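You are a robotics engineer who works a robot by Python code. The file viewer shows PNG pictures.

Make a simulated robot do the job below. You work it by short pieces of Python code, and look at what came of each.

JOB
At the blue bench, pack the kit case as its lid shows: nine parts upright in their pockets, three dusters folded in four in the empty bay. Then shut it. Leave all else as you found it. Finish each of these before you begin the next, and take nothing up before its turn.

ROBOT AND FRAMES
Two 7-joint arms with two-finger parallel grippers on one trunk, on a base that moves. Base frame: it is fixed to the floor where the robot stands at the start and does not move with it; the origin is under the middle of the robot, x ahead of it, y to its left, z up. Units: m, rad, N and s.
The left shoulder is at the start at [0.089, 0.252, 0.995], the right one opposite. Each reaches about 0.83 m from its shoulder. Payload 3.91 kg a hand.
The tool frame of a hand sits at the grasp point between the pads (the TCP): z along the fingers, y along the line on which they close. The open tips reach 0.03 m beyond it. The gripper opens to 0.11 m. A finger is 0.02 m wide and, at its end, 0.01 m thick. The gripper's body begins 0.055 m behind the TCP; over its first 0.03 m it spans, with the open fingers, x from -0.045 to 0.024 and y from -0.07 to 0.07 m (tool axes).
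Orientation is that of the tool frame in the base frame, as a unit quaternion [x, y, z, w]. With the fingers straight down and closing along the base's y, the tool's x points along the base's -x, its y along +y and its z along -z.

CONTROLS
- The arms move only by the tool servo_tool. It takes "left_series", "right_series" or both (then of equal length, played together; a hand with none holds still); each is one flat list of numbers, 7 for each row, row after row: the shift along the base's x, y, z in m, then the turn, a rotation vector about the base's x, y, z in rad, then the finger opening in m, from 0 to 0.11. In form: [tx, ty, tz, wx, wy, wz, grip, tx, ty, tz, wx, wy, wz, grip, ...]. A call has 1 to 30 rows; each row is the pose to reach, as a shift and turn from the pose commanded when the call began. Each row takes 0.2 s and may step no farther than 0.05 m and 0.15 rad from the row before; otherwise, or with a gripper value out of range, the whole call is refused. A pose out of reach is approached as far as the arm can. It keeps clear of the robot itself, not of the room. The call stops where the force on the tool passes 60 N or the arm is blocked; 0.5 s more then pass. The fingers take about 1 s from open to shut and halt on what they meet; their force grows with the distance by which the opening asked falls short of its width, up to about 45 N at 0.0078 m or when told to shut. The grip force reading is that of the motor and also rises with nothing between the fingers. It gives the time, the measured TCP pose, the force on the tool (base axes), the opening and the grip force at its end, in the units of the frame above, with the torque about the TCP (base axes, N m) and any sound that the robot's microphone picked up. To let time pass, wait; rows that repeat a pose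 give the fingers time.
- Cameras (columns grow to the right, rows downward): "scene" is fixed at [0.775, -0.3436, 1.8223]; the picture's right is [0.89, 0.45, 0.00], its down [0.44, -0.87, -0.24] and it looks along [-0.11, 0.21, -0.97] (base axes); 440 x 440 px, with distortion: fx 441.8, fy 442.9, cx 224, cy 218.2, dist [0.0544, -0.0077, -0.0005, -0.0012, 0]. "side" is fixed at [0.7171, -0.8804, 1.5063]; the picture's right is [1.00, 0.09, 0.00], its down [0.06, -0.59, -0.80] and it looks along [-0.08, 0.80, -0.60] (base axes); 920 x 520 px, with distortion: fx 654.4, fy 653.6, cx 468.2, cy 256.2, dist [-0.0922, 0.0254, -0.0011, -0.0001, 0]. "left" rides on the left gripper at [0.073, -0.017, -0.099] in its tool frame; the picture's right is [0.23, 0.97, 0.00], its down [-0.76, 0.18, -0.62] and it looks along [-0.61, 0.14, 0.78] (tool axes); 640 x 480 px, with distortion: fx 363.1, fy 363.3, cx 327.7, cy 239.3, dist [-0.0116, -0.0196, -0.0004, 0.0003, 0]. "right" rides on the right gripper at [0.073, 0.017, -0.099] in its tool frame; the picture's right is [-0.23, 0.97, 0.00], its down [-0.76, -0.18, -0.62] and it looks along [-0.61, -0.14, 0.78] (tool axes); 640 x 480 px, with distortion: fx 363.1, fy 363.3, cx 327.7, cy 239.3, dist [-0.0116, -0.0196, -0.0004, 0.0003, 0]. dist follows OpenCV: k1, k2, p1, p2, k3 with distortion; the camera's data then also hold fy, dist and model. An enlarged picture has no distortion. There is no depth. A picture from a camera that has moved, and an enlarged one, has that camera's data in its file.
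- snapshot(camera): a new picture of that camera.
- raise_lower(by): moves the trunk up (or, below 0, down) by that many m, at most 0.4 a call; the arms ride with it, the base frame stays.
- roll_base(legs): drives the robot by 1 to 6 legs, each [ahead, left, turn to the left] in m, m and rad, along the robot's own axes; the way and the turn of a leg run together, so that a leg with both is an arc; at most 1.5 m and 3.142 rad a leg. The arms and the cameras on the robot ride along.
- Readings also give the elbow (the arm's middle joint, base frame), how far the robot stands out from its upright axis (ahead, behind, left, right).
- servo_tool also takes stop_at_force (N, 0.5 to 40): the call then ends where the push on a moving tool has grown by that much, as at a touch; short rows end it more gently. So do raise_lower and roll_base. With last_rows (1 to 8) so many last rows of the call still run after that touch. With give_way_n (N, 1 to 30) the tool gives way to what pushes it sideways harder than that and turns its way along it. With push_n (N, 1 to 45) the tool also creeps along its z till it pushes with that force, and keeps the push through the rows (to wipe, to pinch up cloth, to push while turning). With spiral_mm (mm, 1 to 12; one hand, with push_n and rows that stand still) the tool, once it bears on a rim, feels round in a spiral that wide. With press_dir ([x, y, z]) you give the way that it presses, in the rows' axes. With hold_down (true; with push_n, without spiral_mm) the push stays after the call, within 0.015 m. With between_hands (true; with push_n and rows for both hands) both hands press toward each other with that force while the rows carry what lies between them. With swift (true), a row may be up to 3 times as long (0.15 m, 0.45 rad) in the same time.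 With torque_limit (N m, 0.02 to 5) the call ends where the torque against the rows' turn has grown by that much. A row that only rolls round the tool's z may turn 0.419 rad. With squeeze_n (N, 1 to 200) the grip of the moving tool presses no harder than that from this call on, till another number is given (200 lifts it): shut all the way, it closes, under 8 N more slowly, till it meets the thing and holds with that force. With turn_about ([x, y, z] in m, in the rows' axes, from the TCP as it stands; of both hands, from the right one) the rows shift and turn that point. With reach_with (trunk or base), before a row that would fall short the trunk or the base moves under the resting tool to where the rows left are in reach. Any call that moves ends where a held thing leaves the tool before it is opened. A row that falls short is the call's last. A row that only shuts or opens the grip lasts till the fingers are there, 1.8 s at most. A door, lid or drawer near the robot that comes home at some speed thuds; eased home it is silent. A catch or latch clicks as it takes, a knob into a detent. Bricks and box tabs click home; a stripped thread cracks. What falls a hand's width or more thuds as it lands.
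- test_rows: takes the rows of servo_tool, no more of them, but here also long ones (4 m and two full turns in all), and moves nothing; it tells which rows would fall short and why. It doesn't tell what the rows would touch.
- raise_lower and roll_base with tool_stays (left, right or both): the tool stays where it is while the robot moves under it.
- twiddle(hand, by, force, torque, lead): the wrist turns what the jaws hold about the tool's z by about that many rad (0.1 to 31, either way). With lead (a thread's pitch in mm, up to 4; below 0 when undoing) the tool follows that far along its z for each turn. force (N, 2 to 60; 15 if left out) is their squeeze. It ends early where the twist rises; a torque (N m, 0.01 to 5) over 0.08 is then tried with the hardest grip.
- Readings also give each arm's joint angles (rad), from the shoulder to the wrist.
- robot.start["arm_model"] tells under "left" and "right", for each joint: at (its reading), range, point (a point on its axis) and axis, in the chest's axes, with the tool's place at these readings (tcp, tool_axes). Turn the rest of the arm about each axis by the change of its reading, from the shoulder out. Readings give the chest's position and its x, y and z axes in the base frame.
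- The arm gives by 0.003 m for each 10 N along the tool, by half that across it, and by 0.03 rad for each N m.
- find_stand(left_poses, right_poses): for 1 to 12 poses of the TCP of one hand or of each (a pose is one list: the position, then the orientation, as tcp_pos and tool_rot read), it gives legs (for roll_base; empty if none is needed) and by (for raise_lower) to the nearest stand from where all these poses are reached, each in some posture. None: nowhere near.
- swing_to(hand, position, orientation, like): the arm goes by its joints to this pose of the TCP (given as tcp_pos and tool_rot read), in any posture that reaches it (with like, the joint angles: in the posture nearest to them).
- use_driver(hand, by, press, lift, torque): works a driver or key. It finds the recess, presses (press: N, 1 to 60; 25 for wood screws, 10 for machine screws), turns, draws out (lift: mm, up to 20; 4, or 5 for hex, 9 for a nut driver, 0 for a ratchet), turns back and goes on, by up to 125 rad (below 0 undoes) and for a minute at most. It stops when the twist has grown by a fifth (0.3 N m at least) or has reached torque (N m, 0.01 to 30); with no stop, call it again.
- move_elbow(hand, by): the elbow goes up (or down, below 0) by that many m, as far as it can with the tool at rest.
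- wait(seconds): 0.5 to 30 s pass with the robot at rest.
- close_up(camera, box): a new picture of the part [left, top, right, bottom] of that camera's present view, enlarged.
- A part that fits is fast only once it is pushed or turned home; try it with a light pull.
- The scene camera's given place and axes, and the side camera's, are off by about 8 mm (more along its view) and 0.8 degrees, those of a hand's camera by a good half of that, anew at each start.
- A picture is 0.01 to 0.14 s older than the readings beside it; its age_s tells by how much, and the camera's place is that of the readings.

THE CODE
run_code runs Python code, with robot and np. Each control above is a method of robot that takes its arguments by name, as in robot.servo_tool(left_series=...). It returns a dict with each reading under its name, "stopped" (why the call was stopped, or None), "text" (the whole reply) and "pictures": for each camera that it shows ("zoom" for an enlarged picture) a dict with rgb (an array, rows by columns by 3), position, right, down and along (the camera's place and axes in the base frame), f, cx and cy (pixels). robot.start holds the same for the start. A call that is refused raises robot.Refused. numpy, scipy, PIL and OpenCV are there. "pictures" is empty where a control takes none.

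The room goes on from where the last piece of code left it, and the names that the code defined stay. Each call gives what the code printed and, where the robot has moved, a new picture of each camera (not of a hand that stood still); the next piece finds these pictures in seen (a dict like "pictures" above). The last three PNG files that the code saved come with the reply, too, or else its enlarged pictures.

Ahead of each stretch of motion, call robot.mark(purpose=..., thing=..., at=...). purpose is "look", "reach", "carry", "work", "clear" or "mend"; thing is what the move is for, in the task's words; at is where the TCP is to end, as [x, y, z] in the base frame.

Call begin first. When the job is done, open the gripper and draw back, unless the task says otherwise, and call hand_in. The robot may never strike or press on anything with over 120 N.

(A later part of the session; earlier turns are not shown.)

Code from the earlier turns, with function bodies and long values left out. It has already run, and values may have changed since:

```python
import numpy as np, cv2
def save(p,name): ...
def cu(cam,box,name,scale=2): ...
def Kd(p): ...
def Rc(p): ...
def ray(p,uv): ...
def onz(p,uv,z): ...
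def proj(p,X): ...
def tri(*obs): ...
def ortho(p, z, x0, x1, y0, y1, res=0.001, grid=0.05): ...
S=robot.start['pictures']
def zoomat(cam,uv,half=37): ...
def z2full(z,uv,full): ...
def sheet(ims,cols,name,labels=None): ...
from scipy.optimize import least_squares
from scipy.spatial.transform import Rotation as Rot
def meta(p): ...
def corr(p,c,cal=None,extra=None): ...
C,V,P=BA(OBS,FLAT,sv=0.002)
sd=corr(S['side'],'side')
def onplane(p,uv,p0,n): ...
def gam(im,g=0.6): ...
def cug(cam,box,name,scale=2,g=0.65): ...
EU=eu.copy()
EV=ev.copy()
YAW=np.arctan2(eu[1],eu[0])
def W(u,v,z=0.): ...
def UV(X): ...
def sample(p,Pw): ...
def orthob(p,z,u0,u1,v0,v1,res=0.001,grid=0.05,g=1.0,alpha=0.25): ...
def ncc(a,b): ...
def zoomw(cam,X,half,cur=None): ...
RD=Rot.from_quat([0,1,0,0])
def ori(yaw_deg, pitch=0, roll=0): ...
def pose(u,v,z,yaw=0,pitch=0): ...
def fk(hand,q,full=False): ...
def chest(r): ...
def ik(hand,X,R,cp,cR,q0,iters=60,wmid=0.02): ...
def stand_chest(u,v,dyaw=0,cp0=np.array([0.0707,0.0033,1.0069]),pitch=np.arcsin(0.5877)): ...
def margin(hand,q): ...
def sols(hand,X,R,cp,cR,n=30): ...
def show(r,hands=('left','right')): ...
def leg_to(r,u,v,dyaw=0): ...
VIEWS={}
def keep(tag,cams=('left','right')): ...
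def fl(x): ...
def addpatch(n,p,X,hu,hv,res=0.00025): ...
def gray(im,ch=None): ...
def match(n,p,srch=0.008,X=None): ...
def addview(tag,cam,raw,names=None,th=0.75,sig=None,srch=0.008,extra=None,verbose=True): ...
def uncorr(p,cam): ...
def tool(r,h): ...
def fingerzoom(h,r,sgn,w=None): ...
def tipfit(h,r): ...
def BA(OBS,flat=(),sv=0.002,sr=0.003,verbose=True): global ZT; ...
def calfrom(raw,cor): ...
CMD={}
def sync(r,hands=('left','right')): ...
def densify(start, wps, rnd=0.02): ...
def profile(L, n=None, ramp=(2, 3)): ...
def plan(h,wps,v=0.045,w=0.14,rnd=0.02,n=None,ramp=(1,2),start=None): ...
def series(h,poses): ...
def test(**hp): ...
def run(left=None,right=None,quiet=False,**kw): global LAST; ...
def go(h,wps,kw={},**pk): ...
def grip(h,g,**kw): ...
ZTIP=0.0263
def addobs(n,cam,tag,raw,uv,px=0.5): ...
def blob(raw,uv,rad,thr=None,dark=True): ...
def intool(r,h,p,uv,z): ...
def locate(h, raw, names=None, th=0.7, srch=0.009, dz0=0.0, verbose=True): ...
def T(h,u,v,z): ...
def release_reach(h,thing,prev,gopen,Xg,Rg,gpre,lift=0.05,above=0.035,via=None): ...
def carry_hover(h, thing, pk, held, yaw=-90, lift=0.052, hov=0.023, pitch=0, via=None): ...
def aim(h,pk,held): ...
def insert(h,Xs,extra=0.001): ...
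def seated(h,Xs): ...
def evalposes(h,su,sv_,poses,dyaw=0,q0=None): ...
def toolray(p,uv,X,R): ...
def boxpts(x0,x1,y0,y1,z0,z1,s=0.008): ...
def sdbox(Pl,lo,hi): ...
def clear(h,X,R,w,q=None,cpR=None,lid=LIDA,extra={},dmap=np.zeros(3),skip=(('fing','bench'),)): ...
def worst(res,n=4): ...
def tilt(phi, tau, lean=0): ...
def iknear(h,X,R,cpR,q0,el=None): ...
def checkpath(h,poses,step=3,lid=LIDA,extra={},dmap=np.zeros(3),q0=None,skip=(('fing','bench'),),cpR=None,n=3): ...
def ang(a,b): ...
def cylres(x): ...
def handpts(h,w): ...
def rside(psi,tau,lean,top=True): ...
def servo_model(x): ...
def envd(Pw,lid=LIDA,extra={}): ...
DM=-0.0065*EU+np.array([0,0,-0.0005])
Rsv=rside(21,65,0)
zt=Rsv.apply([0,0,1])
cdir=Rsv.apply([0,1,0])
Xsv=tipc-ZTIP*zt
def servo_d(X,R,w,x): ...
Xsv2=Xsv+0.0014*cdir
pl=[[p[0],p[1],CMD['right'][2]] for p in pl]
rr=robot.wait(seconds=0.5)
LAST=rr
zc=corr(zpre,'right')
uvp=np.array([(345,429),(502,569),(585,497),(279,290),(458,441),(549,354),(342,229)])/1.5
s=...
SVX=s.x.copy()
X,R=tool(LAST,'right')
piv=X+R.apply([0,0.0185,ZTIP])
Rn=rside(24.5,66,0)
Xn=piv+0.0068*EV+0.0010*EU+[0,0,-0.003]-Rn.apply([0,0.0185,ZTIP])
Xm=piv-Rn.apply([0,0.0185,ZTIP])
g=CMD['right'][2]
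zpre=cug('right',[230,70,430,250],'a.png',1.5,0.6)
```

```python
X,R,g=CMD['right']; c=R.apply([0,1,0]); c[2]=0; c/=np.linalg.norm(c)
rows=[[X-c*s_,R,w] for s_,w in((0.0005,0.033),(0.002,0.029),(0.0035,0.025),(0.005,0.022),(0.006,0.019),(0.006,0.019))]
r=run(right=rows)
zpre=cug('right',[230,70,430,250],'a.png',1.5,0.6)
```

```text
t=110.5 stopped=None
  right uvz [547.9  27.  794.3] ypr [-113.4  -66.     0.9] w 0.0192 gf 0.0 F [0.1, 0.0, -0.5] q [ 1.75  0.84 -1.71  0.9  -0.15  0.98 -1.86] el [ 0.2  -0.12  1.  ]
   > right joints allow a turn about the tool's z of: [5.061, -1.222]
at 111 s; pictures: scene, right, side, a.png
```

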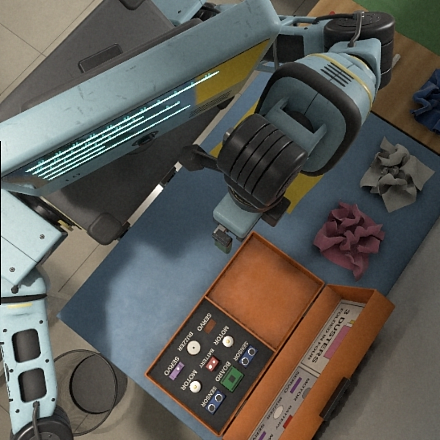

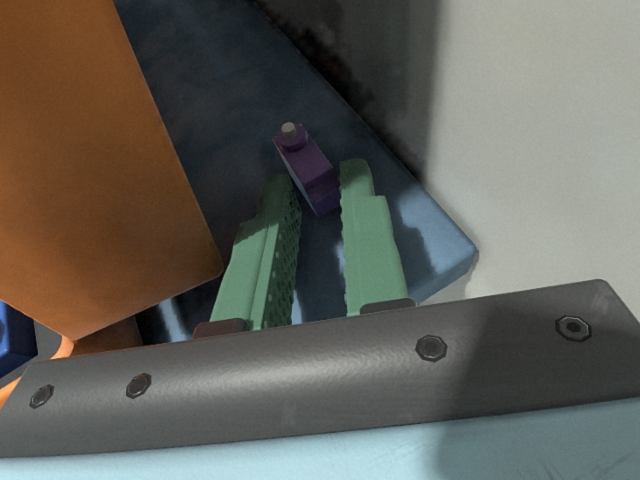

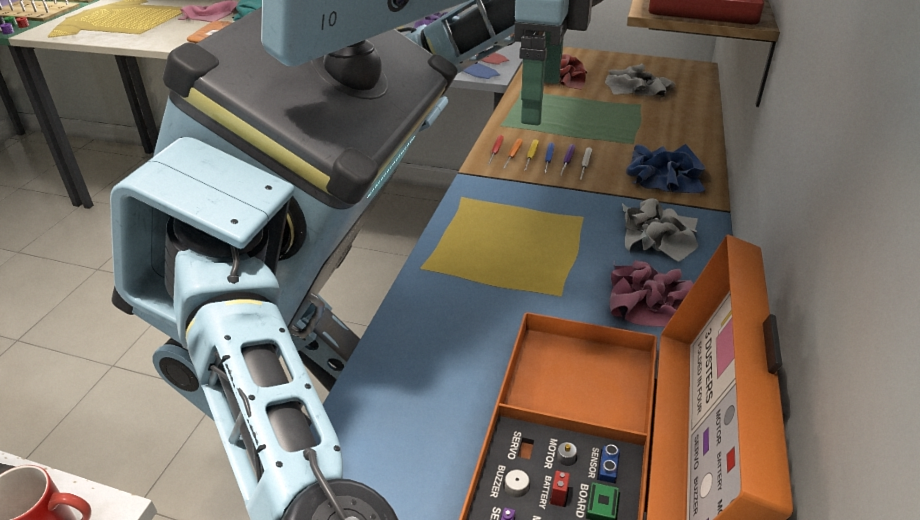

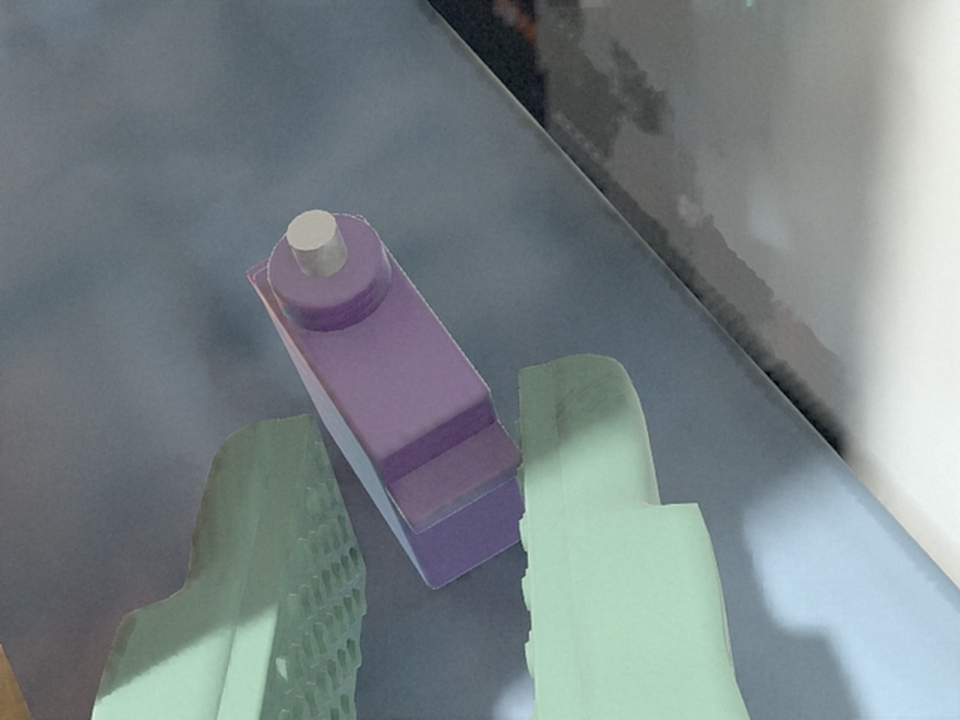

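```python
zc=corr(zpre,'right')
uvp=np.array([(436,588),(523,540),(254,277),(379,462),(490,392),(312,230)])/1.5
s=least_squares(lambda x:np.concatenate([(proj(zc,servo_model(x)[1:])-uvp).ravel(),[(x[4]-0.025)/0.0003,(x[2]-0.7677)/0.0006]]),[.56,.055,.767,0.0,0.025],x_scale=[.001,.001,.001,.02,.001]); print(s.x,np.degrees(s.x[3]),np.round(s.fun,1))
SVX=s.x.copy(); X,R=tool(LAST,'right'); zt=R.apply([0,0,1]); a=zt*[1,1,0]; a/=np.linalg.norm(a); tip=X+ZTIP*zt
th=SVX[3]; al=np.array([-np.sin(th),np.cos(th)]); nn=np.array([np.cos(th),np.sin(th)])
for nm,(p,q) in dict(c=(0,0),LF=(.0142,-.0064),LB=(.0142,.0064),RF=(-.0142,-.0064),RB=(-.0142,.0064),fRF=(-.0195,-.0064),fRB=(-.0195,.0064)).items():
    d=W(*(SVX[:2]+p*al+q*nn),0)-tip; print(nm,'along %.1f across %.1f'%(d@a*1000,d@c*1000))
```

```text
[ 0.5585  0.0607  0.7671 -0.0131  0.0249] -0.750026645221402 [-1.5  2.1  6.7 -4.7  0.3  0.7 -3.9 -0.7 -0.9  1.4  0.1  0.7 -0.4 -0.9]
c along 11.1 across -4.3
LF along 21.5 across -15.8
LB along 26.7 across -4.1
RF along -4.5 across -4.5
RB along 0.7 across 7.3
fRF along -9.3 across -2.4
fRB along -4.2 across 9.4
at 111 s; pictures: none, as the robot has not moved
```

```python
print('now',worst(clear('right',X,R,0.0192,dmap=DM,skip=()),5))
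print('stop2',worst(clear('right',W(.5529,.0247,.794),Rot.from_euler('z',YAW)*Rot.from_euler('ZYX',[-113.5,65.9,0.9],degrees=True)*RD,0.0371,dmap=DM,skip=()),5))
out=[]
for psi in(16,18,20,22):
    for tau in(66,72,78):
        Rn=rside(psi,tau,0); z_=Rn.apply([0,0,1])
        for w in(0.023,0.026):
            for u in(.557,.558,.559,.560,.561):
                Xn=W(u,.058,0.7675+0.0135)-ZTIP*z_
                sdv=servo_d(Xn,Rn,w,SVX)
                if sdv>0.0004:
                    cl=clear('right',Xn,Rn,w,dmap=DM,skip=()); out.append((min(cl['fing-lid']*1.5,cl['body-wall'],cl['body-bench']*1.5),psi,tau,w,u,round(sdv*1000,1),worst(cl,4)))
for o in sorted(out,reverse=True)[:8]: print(*o[1:])
```

```text
now [('fing-lid', 5), ('fing-bench', 6), ('body-wall', 16), ('body-lid', 18), ('fing-wall', 20)]
stop2 [('fing-lid', 2), ('fing-bench', 6), ('fing-wall', 6), ('body-wall', 12), ('body-lid', 20)]
20 78 0.023 0.56 2.1 [('fing-bench', 3), ('fing-lid', 8), ('body-bench', 9), ('body-wall', 11)]
22 78 0.023 0.561 1.1 [('fing-bench', 3), ('fing-lid', 7), ('body-bench', 7), ('body-wall', 14)]
20 78 0.023 0.559 1.1 [('fing-bench', 3), ('fing-lid', 7), ('body-bench', 9), ('body-wall', 12)]
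20 78 0.026 0.561 2.7 [('fing-bench', 3), ('fing-lid', 7), ('body-bench', 9), ('body-wall', 10)]
20 78 0.023 0.561 1.3 [('fing-bench', 3), ('fing-lid', 9), ('body-bench', 9), ('body-wall', 10)]
18 78 0.023 0.558 0.6 [('fing-bench', 3), ('fing-lid', 7), ('body-wall', 10), ('body-bench', 11)]
20 78 0.026 0.56 3.3 [('fing-bench', 3), ('fing-lid', 6), ('body-bench', 9), ('body-wall', 11)]
20 72 0.023 0.56 1.8 [('fing-bench', 3), ('fing-lid', 6), ('body-wall', 10), ('fing-wall', 16)]
at 111 s; pictures: none, as the robot has not moved
```

```python
Rn=rside(20,76,0); z_=Rn.apply([0,0,1]); R0=CMD['right'][1]
tip0=CMD['right'][0]+R0.apply([0,0,ZTIP]); tip1=W(.5600,.058,0.7675+0.0145); print(UV(tip0))
rows=[]
for f,fr,w in((0.15,0.35,0.024),(0.35,0.7,0.024),(0.65,1,0.024),(0.9,1,0.024),(1,1,0.024)):
    Ri=Rot.from_rotvec(fr*(Rn*R0.inv()).as_rotvec())*R0; t=tip0+(tip1-tip0)*f; t=t+EU*((tip1-t)@EU)*0.7
    rows.append([t-Ri.apply([0,0,ZTIP]),Ri,w]); print(round(servo_d(*rows[-1],SVX)*1000,1),worst(clear('right',*rows[-1],dmap=DM,skip=()),4))
print(test(right=rows))
r=run(right=rows,stop_at_force=5)
zpre=cug('right',[230,90,430,270],'a.png',1.5,0.6)
```

```text
[0.5574 0.049  0.7833]
2.5 [('fing-lid', 6), ('fing-bench', 6), ('body-wall', 14), ('fing-wall', 16)]
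2.7 [('fing-bench', 5), ('fing-lid', 7), ('body-wall', 13), ('fing-wall', 16)]
2.9 [('fing-bench', 5), ('fing-lid', 7), ('body-wall', 11), ('body-bench', 14)]
2.2 [('fing-bench', 4), ('fing-lid', 7), ('body-wall', 11), ('body-bench', 13)]
2.2 [('fing-bench', 4), ('fing-lid', 7), ('body-wall', 11), ('body-bench', 12)]
every row is in reach
t=111.8 stopped=None
  right uvz [551.3  33.4 789.3] ypr [-111.5  -76.2   -1.2] w 0.0241 gf 0.0 F [-0.3, 0.0, -0.6] q [ 1.65  0.69 -1.6   0.58 -0.04  1.26 -1.98] el [ 0.22 -0.08  0.97]
   > right joints allow a turn about the tool's z of: [5.061, -1.047]
at 112 s; pictures: scene, right, side, a.png
```

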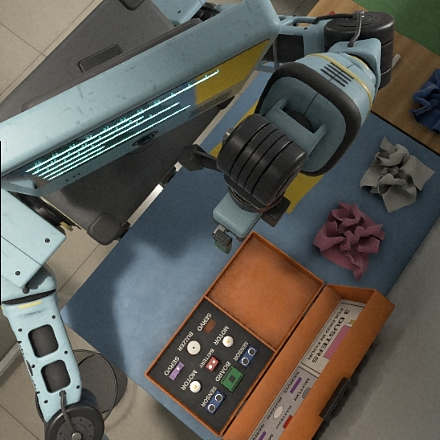

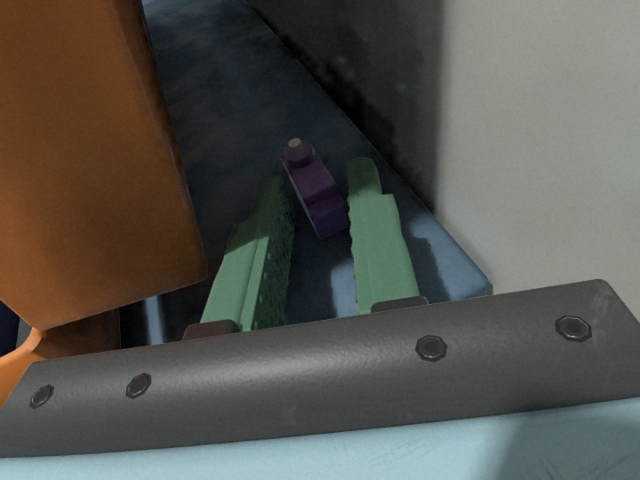

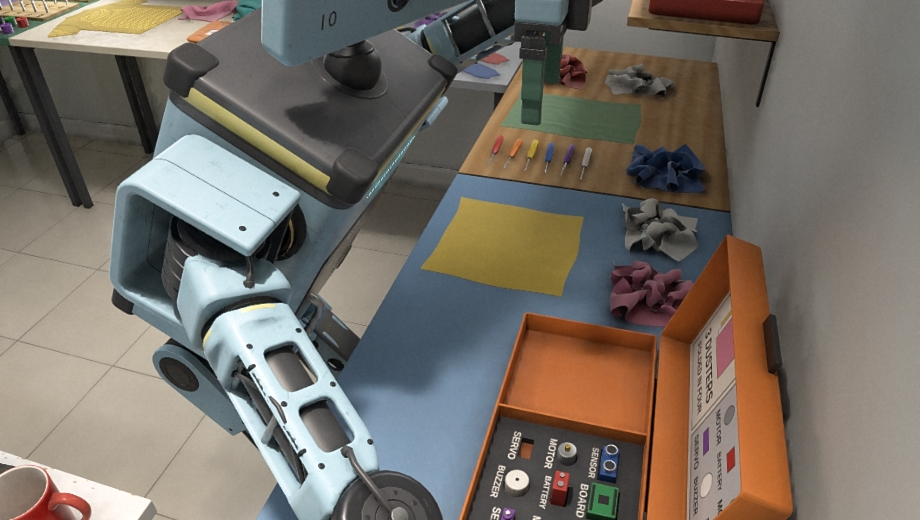

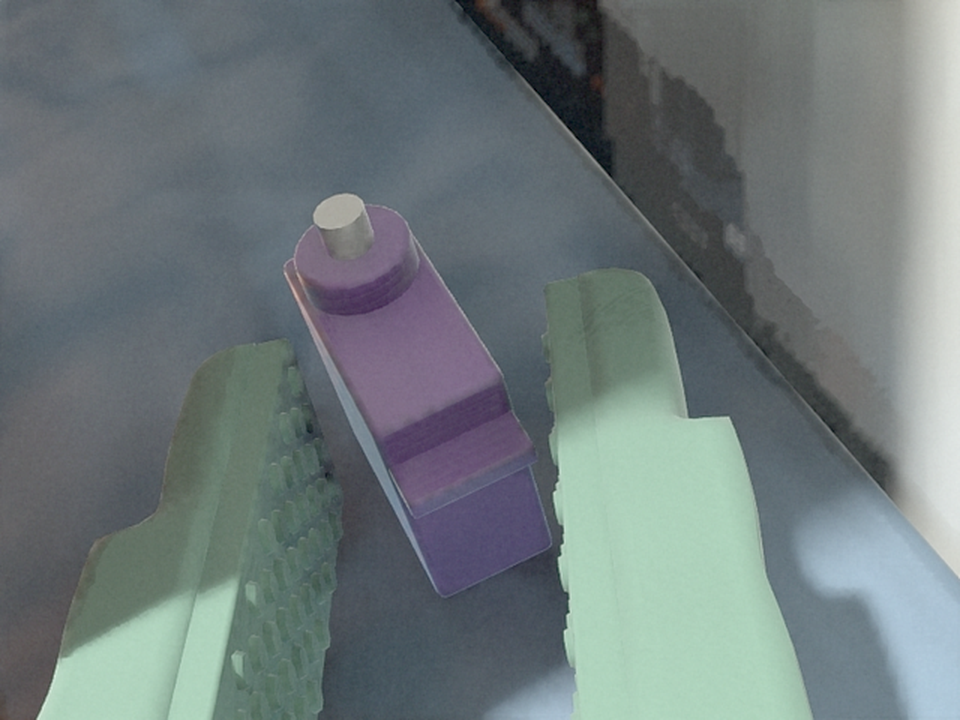

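```python
X,R,g=CMD['right']; c=R.apply([0,1,0])
r=run(right=[[X-0.001*c,R,0.0205],[X-0.002*c,R,0.017],[X-0.002*c,R,0.0]],squeeze_n=15)
GR=LAST
zg=cug('right',[230,90,430,270],'a.png',1.5,0.6)
```

```text
t=113.1 stopped=None
  right uvz [549.9  34.5 788.5] ypr [-111.5  -76.2   -1.2] w 0.0129 gf 11.8 F [0.1, -0.2, -0.7] q [ 1.65  0.7  -1.6   0.61 -0.05  1.25 -1.98] el [ 0.22 -0.08  0.97]
   > right joints allow a turn about the tool's z of: [5.236, -1.047]
at 113 s; pictures: scene, right, side, a.png
```

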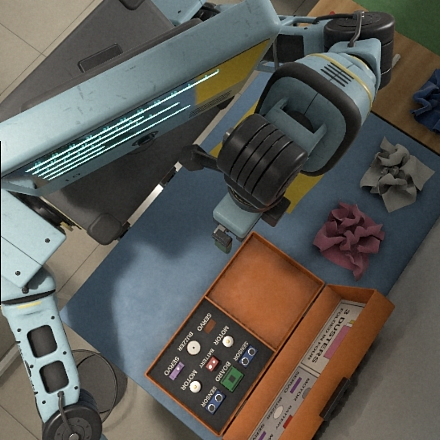

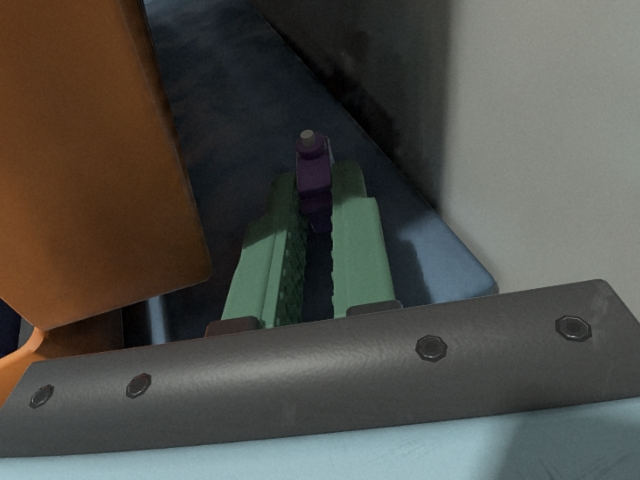

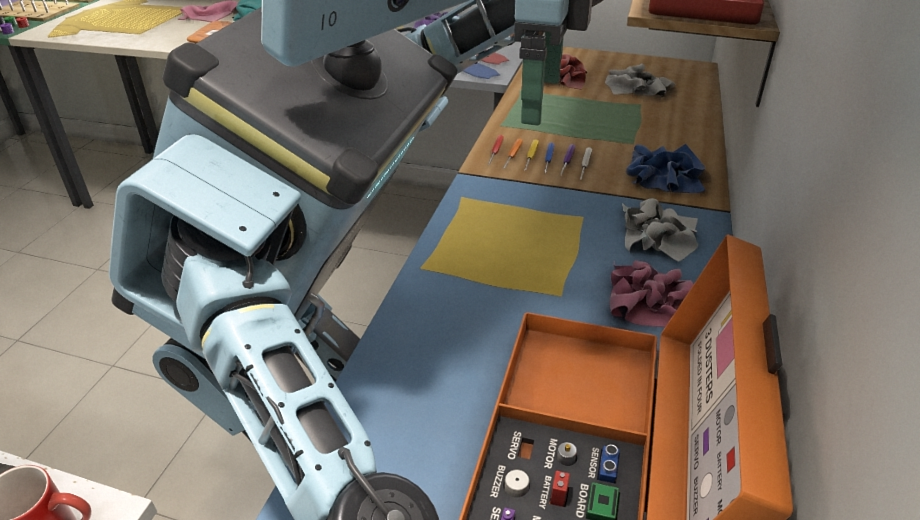

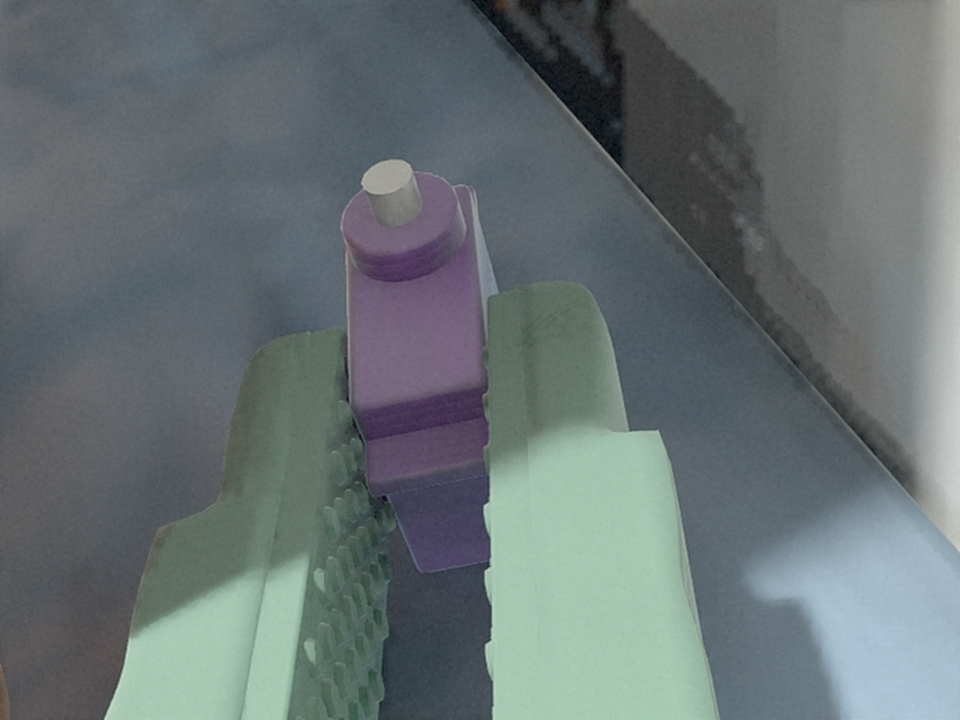

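```python
zc=corr(zg,'right')
uvp=np.array([(421,574),(357,411),(387,177),(477,186)])/1.5
def m2(x):
    m=servo_model(x); u,v,zb,th,H=x; a=np.array([-np.sin(th),np.cos(th)]); n=np.array([np.cos(th),np.sin(th)])
    return np.array([m[1],m[4],m[6],W(*(np.array([u,v])+0.0141*a+0.0063*n),zb+H)])
s=least_squares(lambda x:np.concatenate([(proj(zc,m2(x))-uvp).ravel(),[(x[4]-0.025)/0.0003,(x[2]-0.7673)/0.0006]]),[.56,.06,.767,-0.35,0.025],x_scale=[.001,.001,.001,.02,.001]); print(s.x,np.degrees(s.x[3]),np.round(s.fun,1))
X,R=tool(GR,'right'); held=R.inv().apply(W(*s.x[:3])-X); print(held)
X0,R0,_=CMD['right']
Rd=rside(0,76,0); Pd=W(.172,.062,0.7672); Xd=Pd-Rd.apply(held)
robot.mark(purpose='carry',thing='servo',at=fl(Xd))
wps=[(X0+[0,0,0.004]-0.004*EV,R0,0),(X0+[0,0,0.010]-0.075*EV-0.008*EU,R0,0),(W(.47,-.06,.825),R0,0),(W(.25,-.03,.83),Rd,0),(Xd+[0,0,0.03],Rd,0),(Xd+[0,0,0.006],Rd,0)]
pl=plan('right',wps,v=0.032,rnd=0.008,ramp=(4,3))
q=checkpath('right',[[p[0],p[1],0.013] for p in pl],2,dmap=DM,skip=())
def partd(pl):
    out=[]
    for X,R,g in pl:
        b=X+R.apply(held); Q=b+boxpts(-.008,.008,-.02,.02,0,.034)@np.array([EU,EV,[0,0,1]])+DM
        e=envd(Q); out.append(round(min(e['lid'].min(),e['case'].min(),e['wall'].min())*1000))
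    return out
print(partd(pl)); print(q); print(test(right=pl))
```

```text
[ 0.5603  0.0607  0.7672 -0.3508  0.0248] -20.100357689983213 [ 1.6  0.3 -2.  -0.2  2.5 -1.1 -2.   1.  -0.8 -0.2]
[-0.014   0.0007  0.0324]
0 [549.  29. 792.] e0.000 m0.57 el [ 0.22 -0.08  0.97] [('fing-bench', 8), ('fing-lid', 11), ('body-wall', 13)]
2 [545.  -5. 795.] e0.000 m0.36 el [ 0.22 -0.07  0.97] [('fing-bench', 11), ('body-wall', 17), ('fing-lid', 24)]
4 [518. -47. 807.] e0.134 m0.00 el [0.26 0.02 0.95] [('fing-bench', 30), ('wrist-wall', 36), ('fing-lid', 43)]
6 [460. -59. 825.] e0.589 m0.00 el [0.18 0.27 0.88] [('fore-bench', -77), ('fore-case', -61), ('elbow-case', -60)]
8 [398. -50. 827.] e0.585 m0.00 el [0.13 0.27 0.85] [('elbow-bench', -78), ('fore-bench', -73), ('fore-case', -6)]
10 [336. -42. 828.] e0.555 m0.00 el [0.25 0.27 0.99] [('wrist-lid', -38), ('fore-lid', 10), ('wrist-wall', 25)]
12 [274. -33. 829.] e0.859 m0.00 el [0.15 0.26 1.33] [('fing-case', 39), ('fing-bench', 46), ('body-bench', 107)]
14 [220.  -6. 826.] e0.702 m0.00 el [ 0.08 -0.15  1.26] [('fing-case', 21), ('fing-bench', 42), ('body-bench', 80)]
16 [176.  30. 819.] e0.745 m0.00 el [ 0.11 -0.11  1.3 ] [('fing-bench', 35), ('body-bench', 44), ('fing-case', 58)]
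18 [171.  34. 795.] e0.788 m0.00 el [ 0.13 -0.08  1.32] [('fing-bench', 11), ('body-bench', 33), ('body-case', 57)]
[29, 31, 31, 31, 29, 36, 40, 36, 31, 27, 22, 18, 14, 6, 24, 49, 69, 74, 74]
[ 2.9671  0.6615 -0.5655  0.0349  0.7824  2.0071  3.002 ]
right hand would fall short: row 4 (row 4: the arm is stretched; short by 0.016 m and 0.0 rad; another posture of the arm reaches the last pose; with reach_with the robot looks for a place from which the rows are in reach)
at 113 s; pictures: scene, side
```

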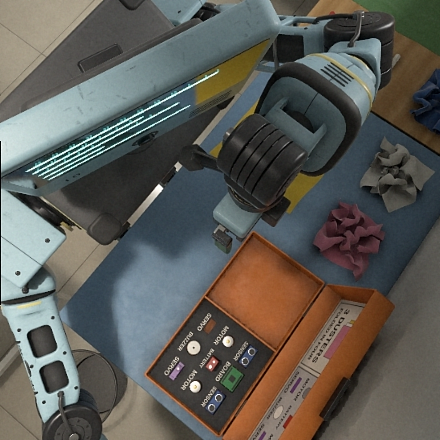

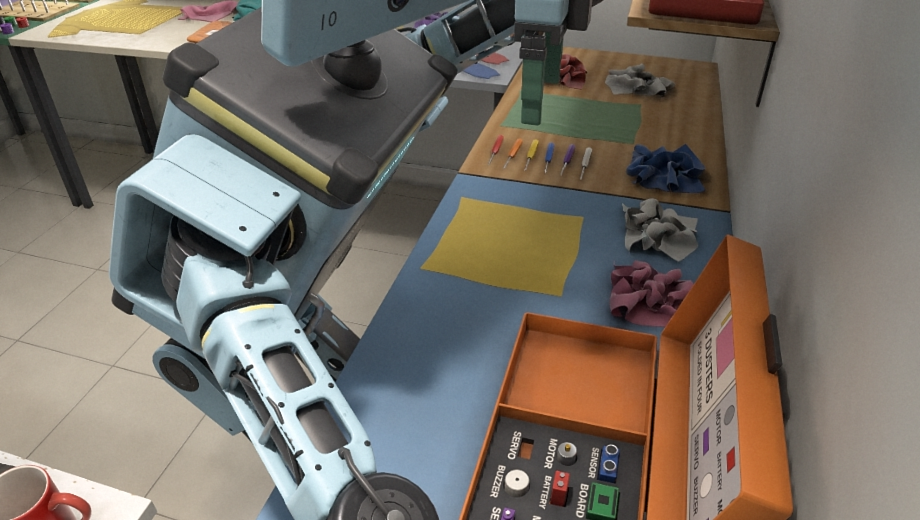

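```python
a=R0.apply([0,0,1])*[1,1,0]; a/=np.linalg.norm(a)
Rd=rside(10,76,0); Xd=Pd-Rd.apply(held)
wps=[(X0+[0,0,0.004]-0.006*a,R0,0),(X0+[0,0,0.012]-0.08*a,rside(26,76,0),0),(W(.45,-.055,.835),rside(28,76,0),0),(W(.25,-.02,.845),Rd,0),(Xd+[0,0,0.035],Rd,0),(Xd+[0,0,0.006],Rd,0)]
pl=plan('right',wps,v=0.032,rnd=0.008,ramp=(4,3))
q=checkpath('right',[[p[0],p[1],0.013] for p in pl],2,dmap=DM,skip=())
print(partd(pl)); print(q); print(test(right=pl))
```

```text
0 [547.  29. 791.] e0.000 m0.59 el [ 0.21 -0.09  0.97] [('fing-bench', 7), ('fing-lid', 10), ('body-wall', 15)]
2 [536.  -3. 796.] e0.000 m0.66 el [ 0.2  -0.11  0.98] [('fing-bench', 12), ('fing-lid', 16), ('body-wall', 30)]
4 [505. -44. 809.] e0.000 m0.86 el [ 0.15 -0.15  1.  ] [('fing-bench', 29), ('fing-lid', 40), ('fing-case', 57)]
6 [449. -54. 834.] e0.000 m0.99 el [ 0.09 -0.19  1.03] [('fing-lid', 55), ('fing-case', 56), ('fing-bench', 57)]
8 [389. -44. 838.] e0.000 m0.95 el [ 0.05 -0.21  1.04] [('fing-case', 48), ('fing-bench', 57), ('fing-lid', 78)]
10 [328. -34. 841.] e0.000 m0.89 el [ 0.02 -0.22  1.06] [('fing-case', 40), ('fing-bench', 57), ('body-bench', 100)]
12 [267. -23. 844.] e0.000 m0.76 el [-0.01 -0.22  1.08] [('fing-case', 34), ('fing-bench', 60), ('body-bench', 98)]
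14 [213.   4. 836.] e0.000 m0.59 el [-0.04 -0.22  1.09] [('fing-case', 26), ('fing-bench', 52), ('body-bench', 72)]
16 [168.  34. 821.] e0.000 m0.45 el [-0.05 -0.22  1.1 ] [('fing-bench', 37), ('body-bench', 38), ('fing-case', 66)]
18 [166.  35. 795.] e0.000 m0.49 el [-0.04 -0.22  1.09] [('fing-bench', 11), ('body-bench', 24), ('fing-case', 66)]
[31, 29, 23, 18, 27, 33, 38, 34, 29, 25, 21, 19, 19, 16, 28, 52, 72, 73, 73]
[ 1.3947  1.6594 -1.836   2.0042 -0.028   0.9257 -2.5097]
every row is in reach
at 113 s; pictures: scene, side
```

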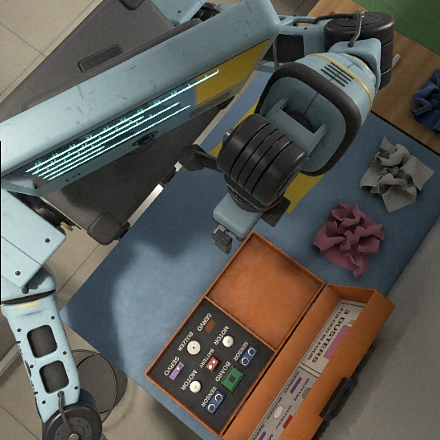

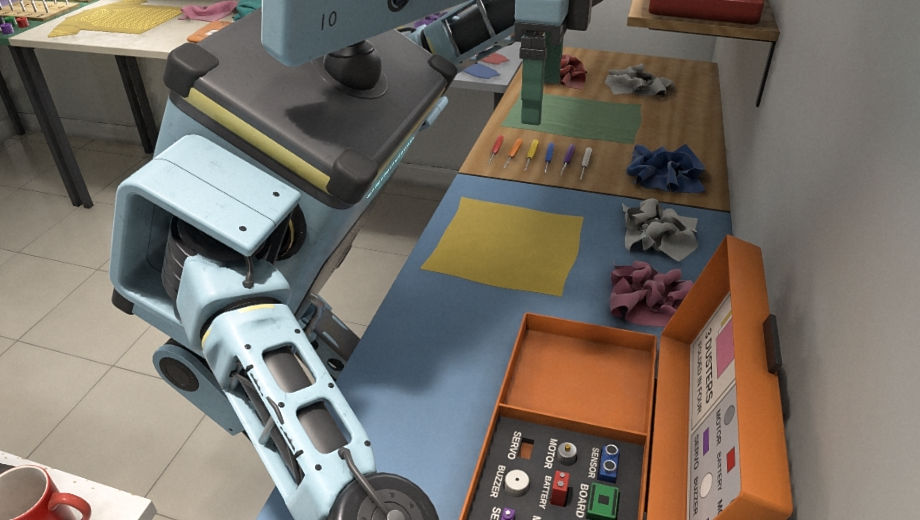

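```python
pc=corr(VIEWS[('bz','right')],'right'); cab=UV(onz(pc,(55.2,330.2),0.826)); print('cabinet corner',cab)
assert cab[1]<-0.33 or cab[0]<-0.16
r=run(right=pl)
X,R,g=CMD['right']
r=run(right=[[X-[0,0,d],R,g] for d in(0.003,0.0055,0.0075,0.009)],stop_at_force=3.5)
zh=cug('right',[230,90,430,270],'a.png',1.5,0.7)
```

```text
cabinet corner [0.219  0.1525 0.826 ]
Traceback (most recent call last):
  File "code85", line 3, in <module>
    assert cab[1]<-0.33 or cab[0]<-0.16
           ^^^^^^^^^^^^^^^^^^^^^^^^^^^^
AssertionError
at 113 s; pictures: none, as the robot has not moved
```

```python
tc=UV(onplane(pc,(438/4.8,260+342/4.8),W(0,-0.62,0),EV)); print('table corner at wall',tc)
print('near corner',UV(onz(sd,(148,489),tc[2])))
cab=UV(onz(pc,(55.2,330.2),tc[2])); print('cabinet',cab,UV(onz(pc,(0,260+372/4.8),tc[2])))
```

```text
table corner at wall [-0.1593 -0.62    0.7384]
near corner [-0.1781  0.0199  0.7384]
cabinet [-0.1991 -0.5035  0.7384] [-0.3866 -0.5404  0.7384]
at 113 s; pictures: none, as the robot has not moved
```

```python
r=run(right=pl)
X,R,g=CMD['right']
r=run(right=[[X-[0,0,d],R,g] for d in(0.003,0.0055,0.0075,0.009)],stop_at_force=3.5)
zh=cug('right',[230,90,430,270],'a.png',1.5,0.7)
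```

```text
t=117.2 stopped=None
  right uvz [167.   34.2 794.6] ypr [-101.4  -76.1   -1.2] w 0.0129 gf 12.4 F [0.0, -0.1, -0.4] q [ 1.36  1.66 -1.8   2.01 -0.02  0.93 -2.5 ] el [-0.04 -0.22  1.09]
   > right joints allow a turn about the tool's z of: [5.585, -0.524]
t=118.3 stopped=None
  right uvz [167.2  34.6 786. ] ypr [-101.4  -76.1   -1.2] w 0.0129 gf 12.8 F [-0.4, -0.4, 0.0] q [ 1.35  1.64 -1.8   1.99 -0.01  0.93 -2.53] el [-0.03 -0.22  1.08]
   > right joints allow a turn about the tool's z of: [5.585, -0.349]
at 118 s; pictures: scene, right, side, a.png
```

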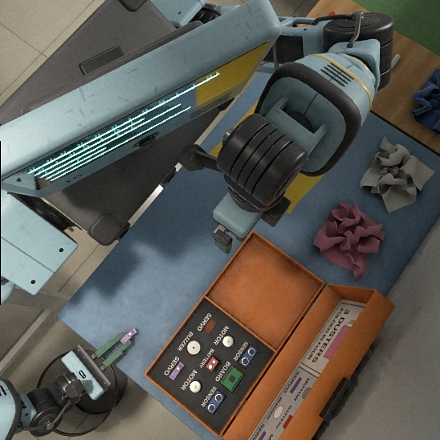

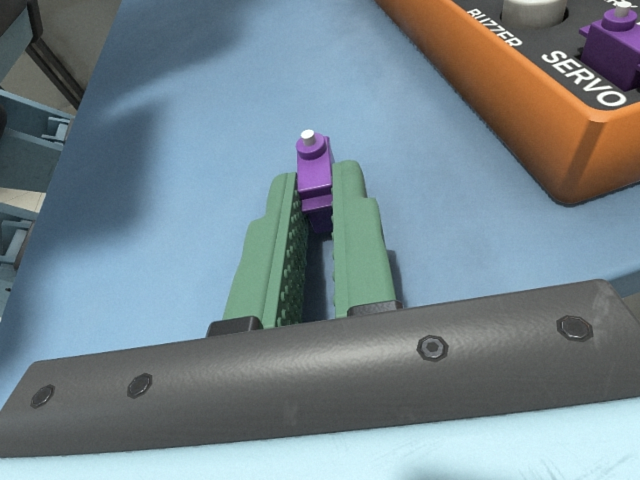

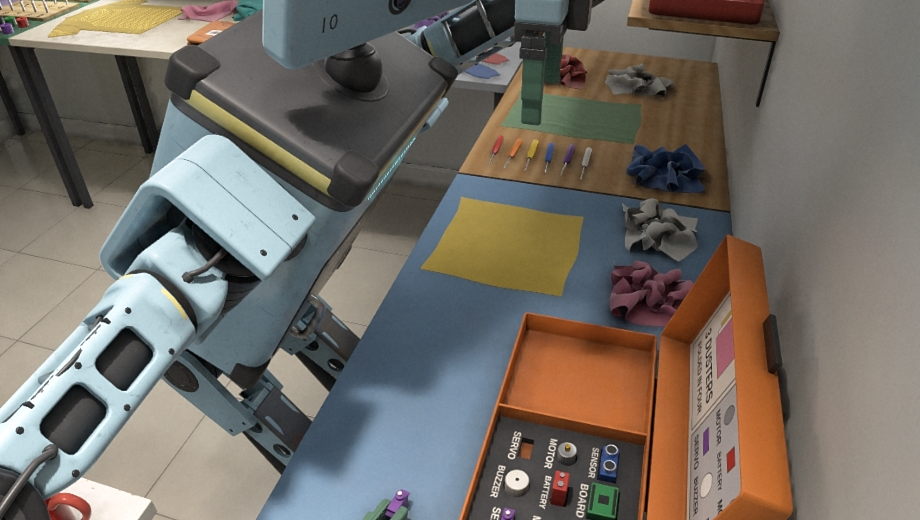

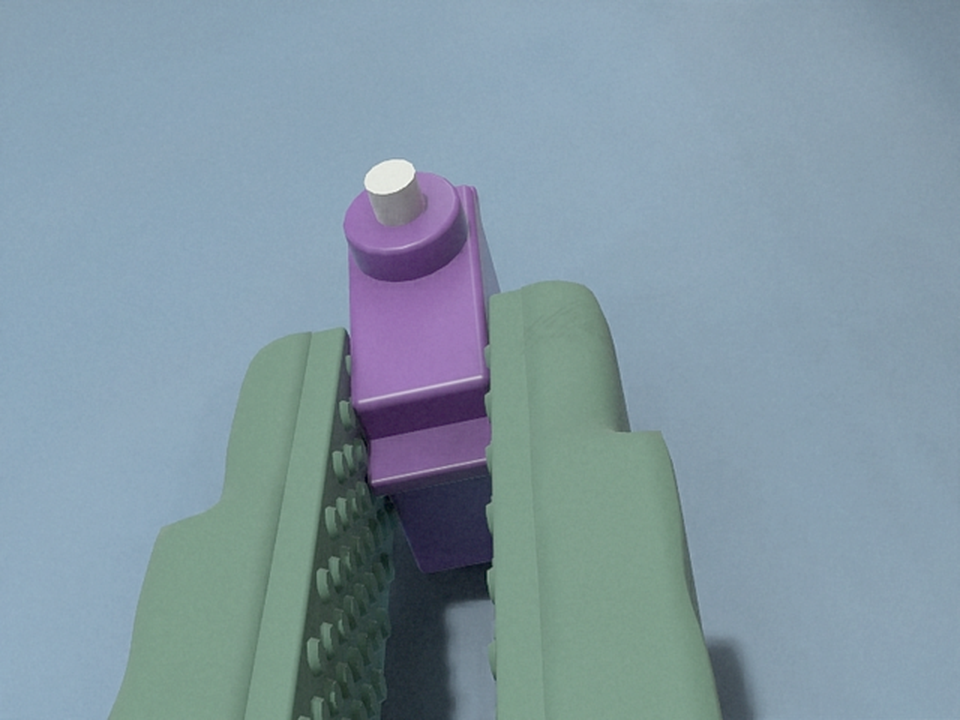

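```python
def white_blob(cam,uv,half):
    p=S[cam]; H,Wd=p['rgb'].shape[:2]; hw=half*Wd/min(H,Wd); hh=half
    l=min(max(uv[0]-hw,0),Wd-2*hw); t=min(max(uv[1]-hh,0),H-2*hh)
    z=robot.close_up(camera=cam,box=[float(l),float(t),float(l+2*hw),float(t+2*hh)])['pictures']['zoom']
    o,v=ray(p,uv); c=proj(z,o+v)[0].astype(int); g=z['rgb'].min(2).astype(float); sub=g[c[1]-22:c[1]+22,c[0]-22:c[0]+22]
    ys,xs=np.nonzero(sub>sub.max()-22); return corr(z,cam),np.array([xs.mean()+c[0]-22,ys.mean()+c[1]-22]),len(xs)
a_=white_blob('scene',(134,332),37); b_=white_blob('side',(401,492),44); print(a_[1:],b_[1:])
H_,e_=tri(a_[:2],b_[:2]); print(UV(H_),e_,'gap mm',(H_[2]-P['srv'][2])*1000)
X,R,g=CMD['right']
r=run(right=[[X-[0,0,d],R,g] for d in(0.0015,0.003,0.004)],stop_at_force=3)
```

```text
(array([199.0625, 230.8125]), 16) (array([455.1803, 352.6066]), 61)
[0.1685 0.076  0.8013] [0.0006, 0.0006] gap mm 0.042623979040756765
t=119.3 stopped=stopped in row 3 (right hand): the force on the tool changed by as much as was asked; the commanded pose now lies on the row's line, as far along as the tool got
  right uvz [167.3  34.6 785.9] ypr [-101.4  -76.1   -1.2] w 0.0129 gf 12.2 F [-0.4, -0.1, -0.2] q [ 1.35  1.64 -1.8   1.99 -0.01  0.93 -2.53] el [-0.03 -0.22  1.08]
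   > right joints allow a turn about the tool's z of: [5.585, -0.524] | stopped in row 3 (right hand): the force on the tool changed by as much as was asked; the commanded pose now lies on the row's line, as far along as the tool got
at 119 s; pictures: scene, side, 278_zoom.png, 279_zoom.png
```

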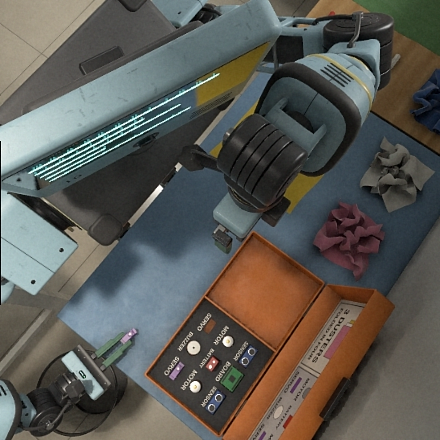

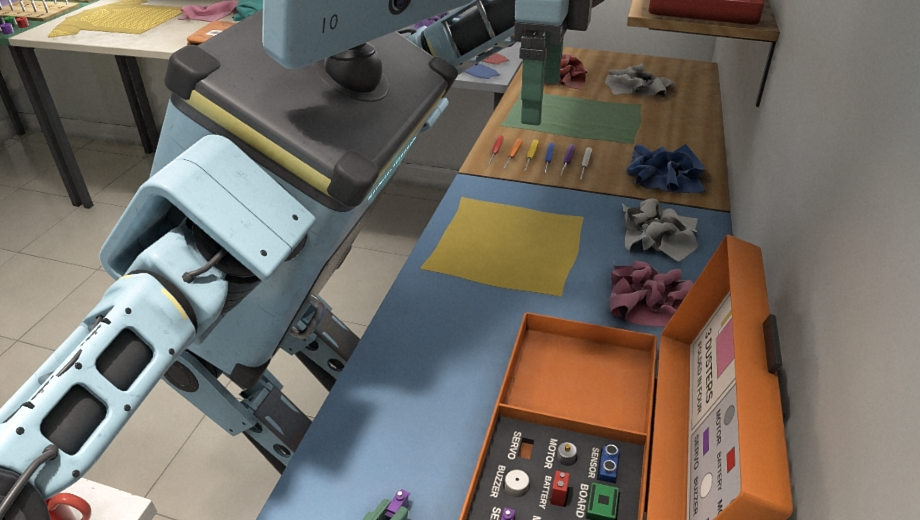

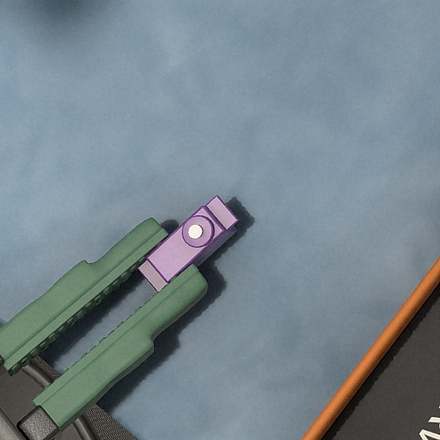

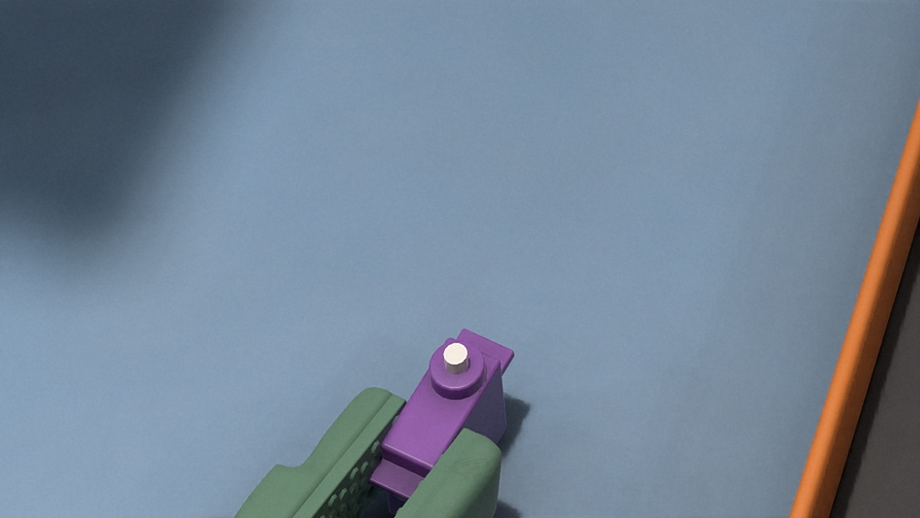

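```python
X0,R0,_=CMD['right']; Rv=ori(-100); tip0=X0+R0.apply([0,0,ZTIP]); tip1=W(.1735,.066,0.7662+0.0145)
robot.mark(purpose='reach',thing='servo',at=fl(tip1+[0,0,ZTIP]))
rows=[[X0,R0,0.022],[X0+[0,0,0.001],R0,0.030]]
for f in profile(0,11,(1,2)):
    Ri=Rot.from_rotvec(f*(Rv*R0.inv()).as_rotvec())*R0; t=tip0+(tip1-tip0)*f+[0,0,0.006*np.sin(np.pi*f)]
    rows.append([t-Ri.apply([0,0,ZTIP]),Ri,0.030])
checkpath('right',rows,3,dmap=-0.0055*EU+0.005*EV,skip=()); print(test(right=rows))
r=run(right=rows)
zpre=cug('right',[250,100,410,260],'a.png',1.5,0.7)
```

```text
0 [167.  35. 786.] e0.000 m0.47 el [-0.03 -0.22  1.08] [('fing-bench', 2), ('body-bench', 15), ('fing-case', 60)]
3 [168.  38. 795.] e0.000 m0.37 el [-0.05 -0.22  1.1 ] [('fing-bench', 6), ('body-bench', 30), ('fing-case', 55)]
6 [170.  46. 806.] e0.000 m0.12 el [-0.05 -0.22  1.14] [('fing-bench', 12), ('fing-case', 54), ('body-bench', 58)]
9 [172.  57. 809.] e0.022 m0.00 el [-0.02 -0.22  1.1 ] [('fing-bench', 14), ('fing-case', 51), ('body-case', 65)]
12 [174.  66. 807.] e0.033 m0.00 el [ 0.03 -0.21  1.02] [('fing-bench', 13), ('fing-case', 49), ('body-case', 64)]
right hand would fall short: row 10, 11, 12, 13 (row 10: joint 4 at its end (1 is at the shoulder); short by 0.005 m and 0.14 rad; the last pose is in reach with the trunk moved by 0.05 m; with reach_with the robot looks for a place from which the rows are in reach)
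t=121.9 stopped=None
  right uvz [172.2  52.1 808.7] ypr [-99.7 -24.8   0. ] w 0.0297 gf 0.1 F [-0.3, -0.2, -0.1] q [ 1.02  1.75 -1.05  2.51 -1.65  0.76 -0.69] el [-0.03 -0.22  1.12]
   > right hand out of reach, approached as far as the arm can: row 10 (row 10: joint 4 at its end (1 is at the shoulder); short by 0.005 m and 0.14 rad) | right joints allow a turn about the tool's z of: [3.665, -2.269]
at 122 s; pictures: scene, right, side, a.png
```

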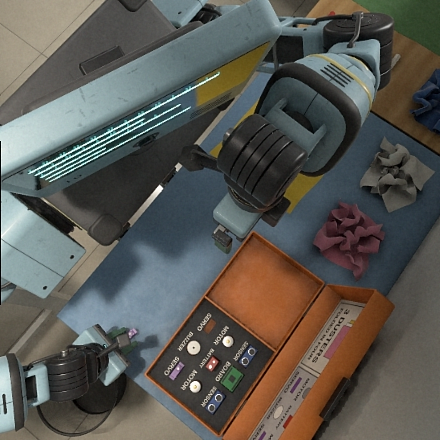

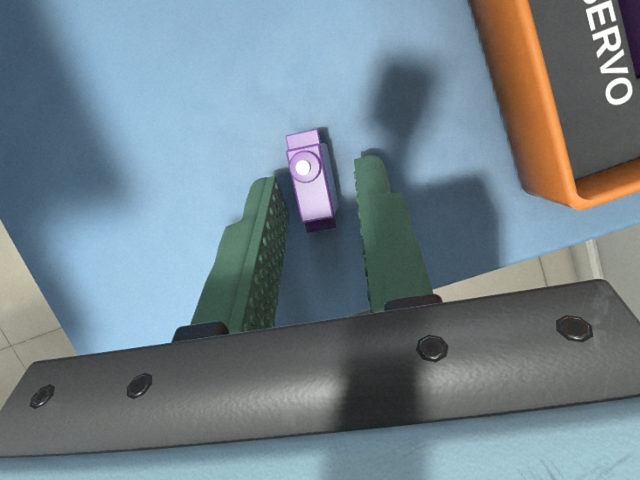

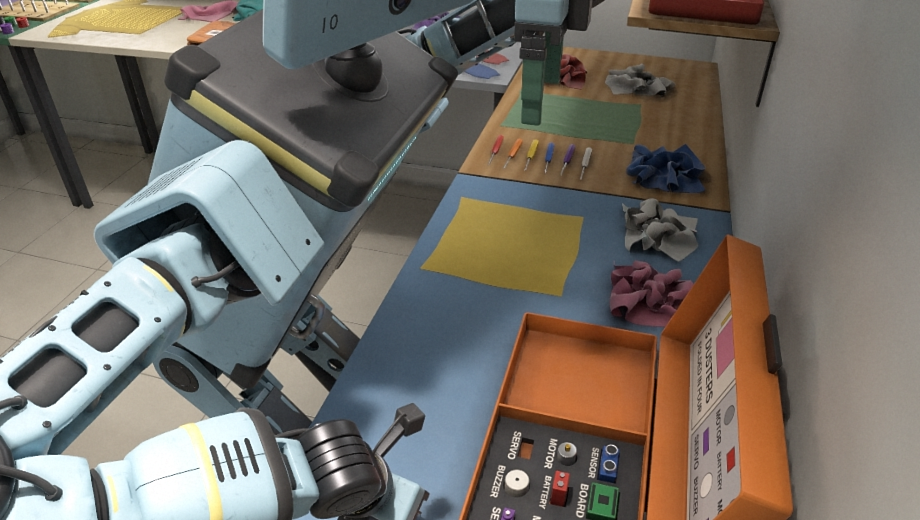

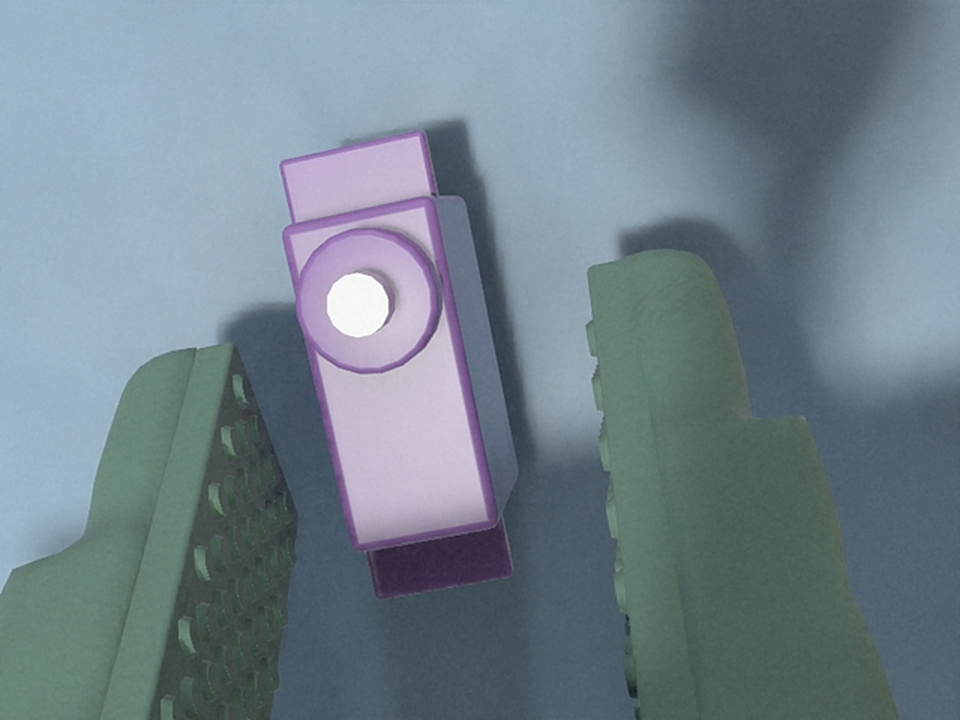

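```python
def servo_fit(zc,idx,uvp,x0,zprior=None):
    def mod(x):
        u,v,zb,th,H=x; a=np.array([-np.sin(th),np.cos(th)]); n=np.array([np.cos(th),np.sin(th)]); L=0.0141; Wd=0.0063
        d=dict(tLF=(L,-Wd,H),tLB=(L,Wd,H),tRB=(-L,Wd,H),tRF=(-L,-Wd,H),bLF=(L,-Wd,0),bLB=(L,Wd,0),bRB=(-L,Wd,0),bRF=(-L,-Wd,0),horn=(0.0064,0,0.0338))
        return np.array([W(*(np.array([u,v])+d[k][0]*a+d[k][1]*n),zb+d[k][2]) for k in idx])
    s=least_squares(lambda x:np.concatenate([(proj(zc,mod(x))-uvp).ravel(),[(x[4]-0.025)/0.0003]]+([[(x[2]-zprior)/0.0008]] if zprior else [])),x0,x_scale=[.001,.001,.001,.02,.001]); print(s.x,np.degrees(s.x[3]),np.round(s.fun,1)); return s.x
sx=servo_fit(corr(zpre,'right'),['tLF','tLB','tRB','tRF','horn','bLB','bRB'],np.array([(283,231),(434,195),(499,526),(353,552),(357,305),(466,196),(518,473)])/1.5,[.173,.066,.766,-0.17,.025])
X,R=tool(LAST,'right'); tip=X+R.apply([0,0,ZTIP]); print(UV(tip))
Rn=rside(-np.degrees(sx[3]),26,0); a=Rn.apply([0,0,1])*[1,1,0]; a/=np.linalg.norm(a)
Xn=W(sx[0],sx[1],sx[2]+0.0168)-0.001*a-Rn.apply([0,0,ZTIP])
rows=[[0.5*(X+Xn),Rn,0.026],[Xn,Rn,0.022]]; t=test(right=rows); print(t)
assert 'every row' in t
r=run(right=rows+[[Xn,Rn,0.0]],squeeze_n=15); GR=LAST
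zg=cug('right',[250,100,410,260],'a.png',1.5,0.7)
```

```text
[ 0.1721  0.0655  0.7651 -0.1772  0.0253] -10.153887943083197 [ 0.9 -3.7 -2.2 -0.3 -1.4 -0.4  2.1 -0.9  1.7  2.8 -1.7 -0.4  0.4  3.
  1. ]
[0.174  0.063  0.7848]
every row is in reach
t=123.7 stopped=None
  right uvz [169.5  52.9 805.6] ypr [-100.2  -26.1   -0. ] w 0.0129 gf 12.4 F [0.2, -0.3, -0.6] q [ 1.01  1.76 -1.08  2.51 -1.64  0.72 -0.7 ] el [-0.03 -0.22  1.13]
   > right joints allow a turn about the tool's z of: [3.665, -2.269]
at 124 s; pictures: scene, right, side, a.png
```

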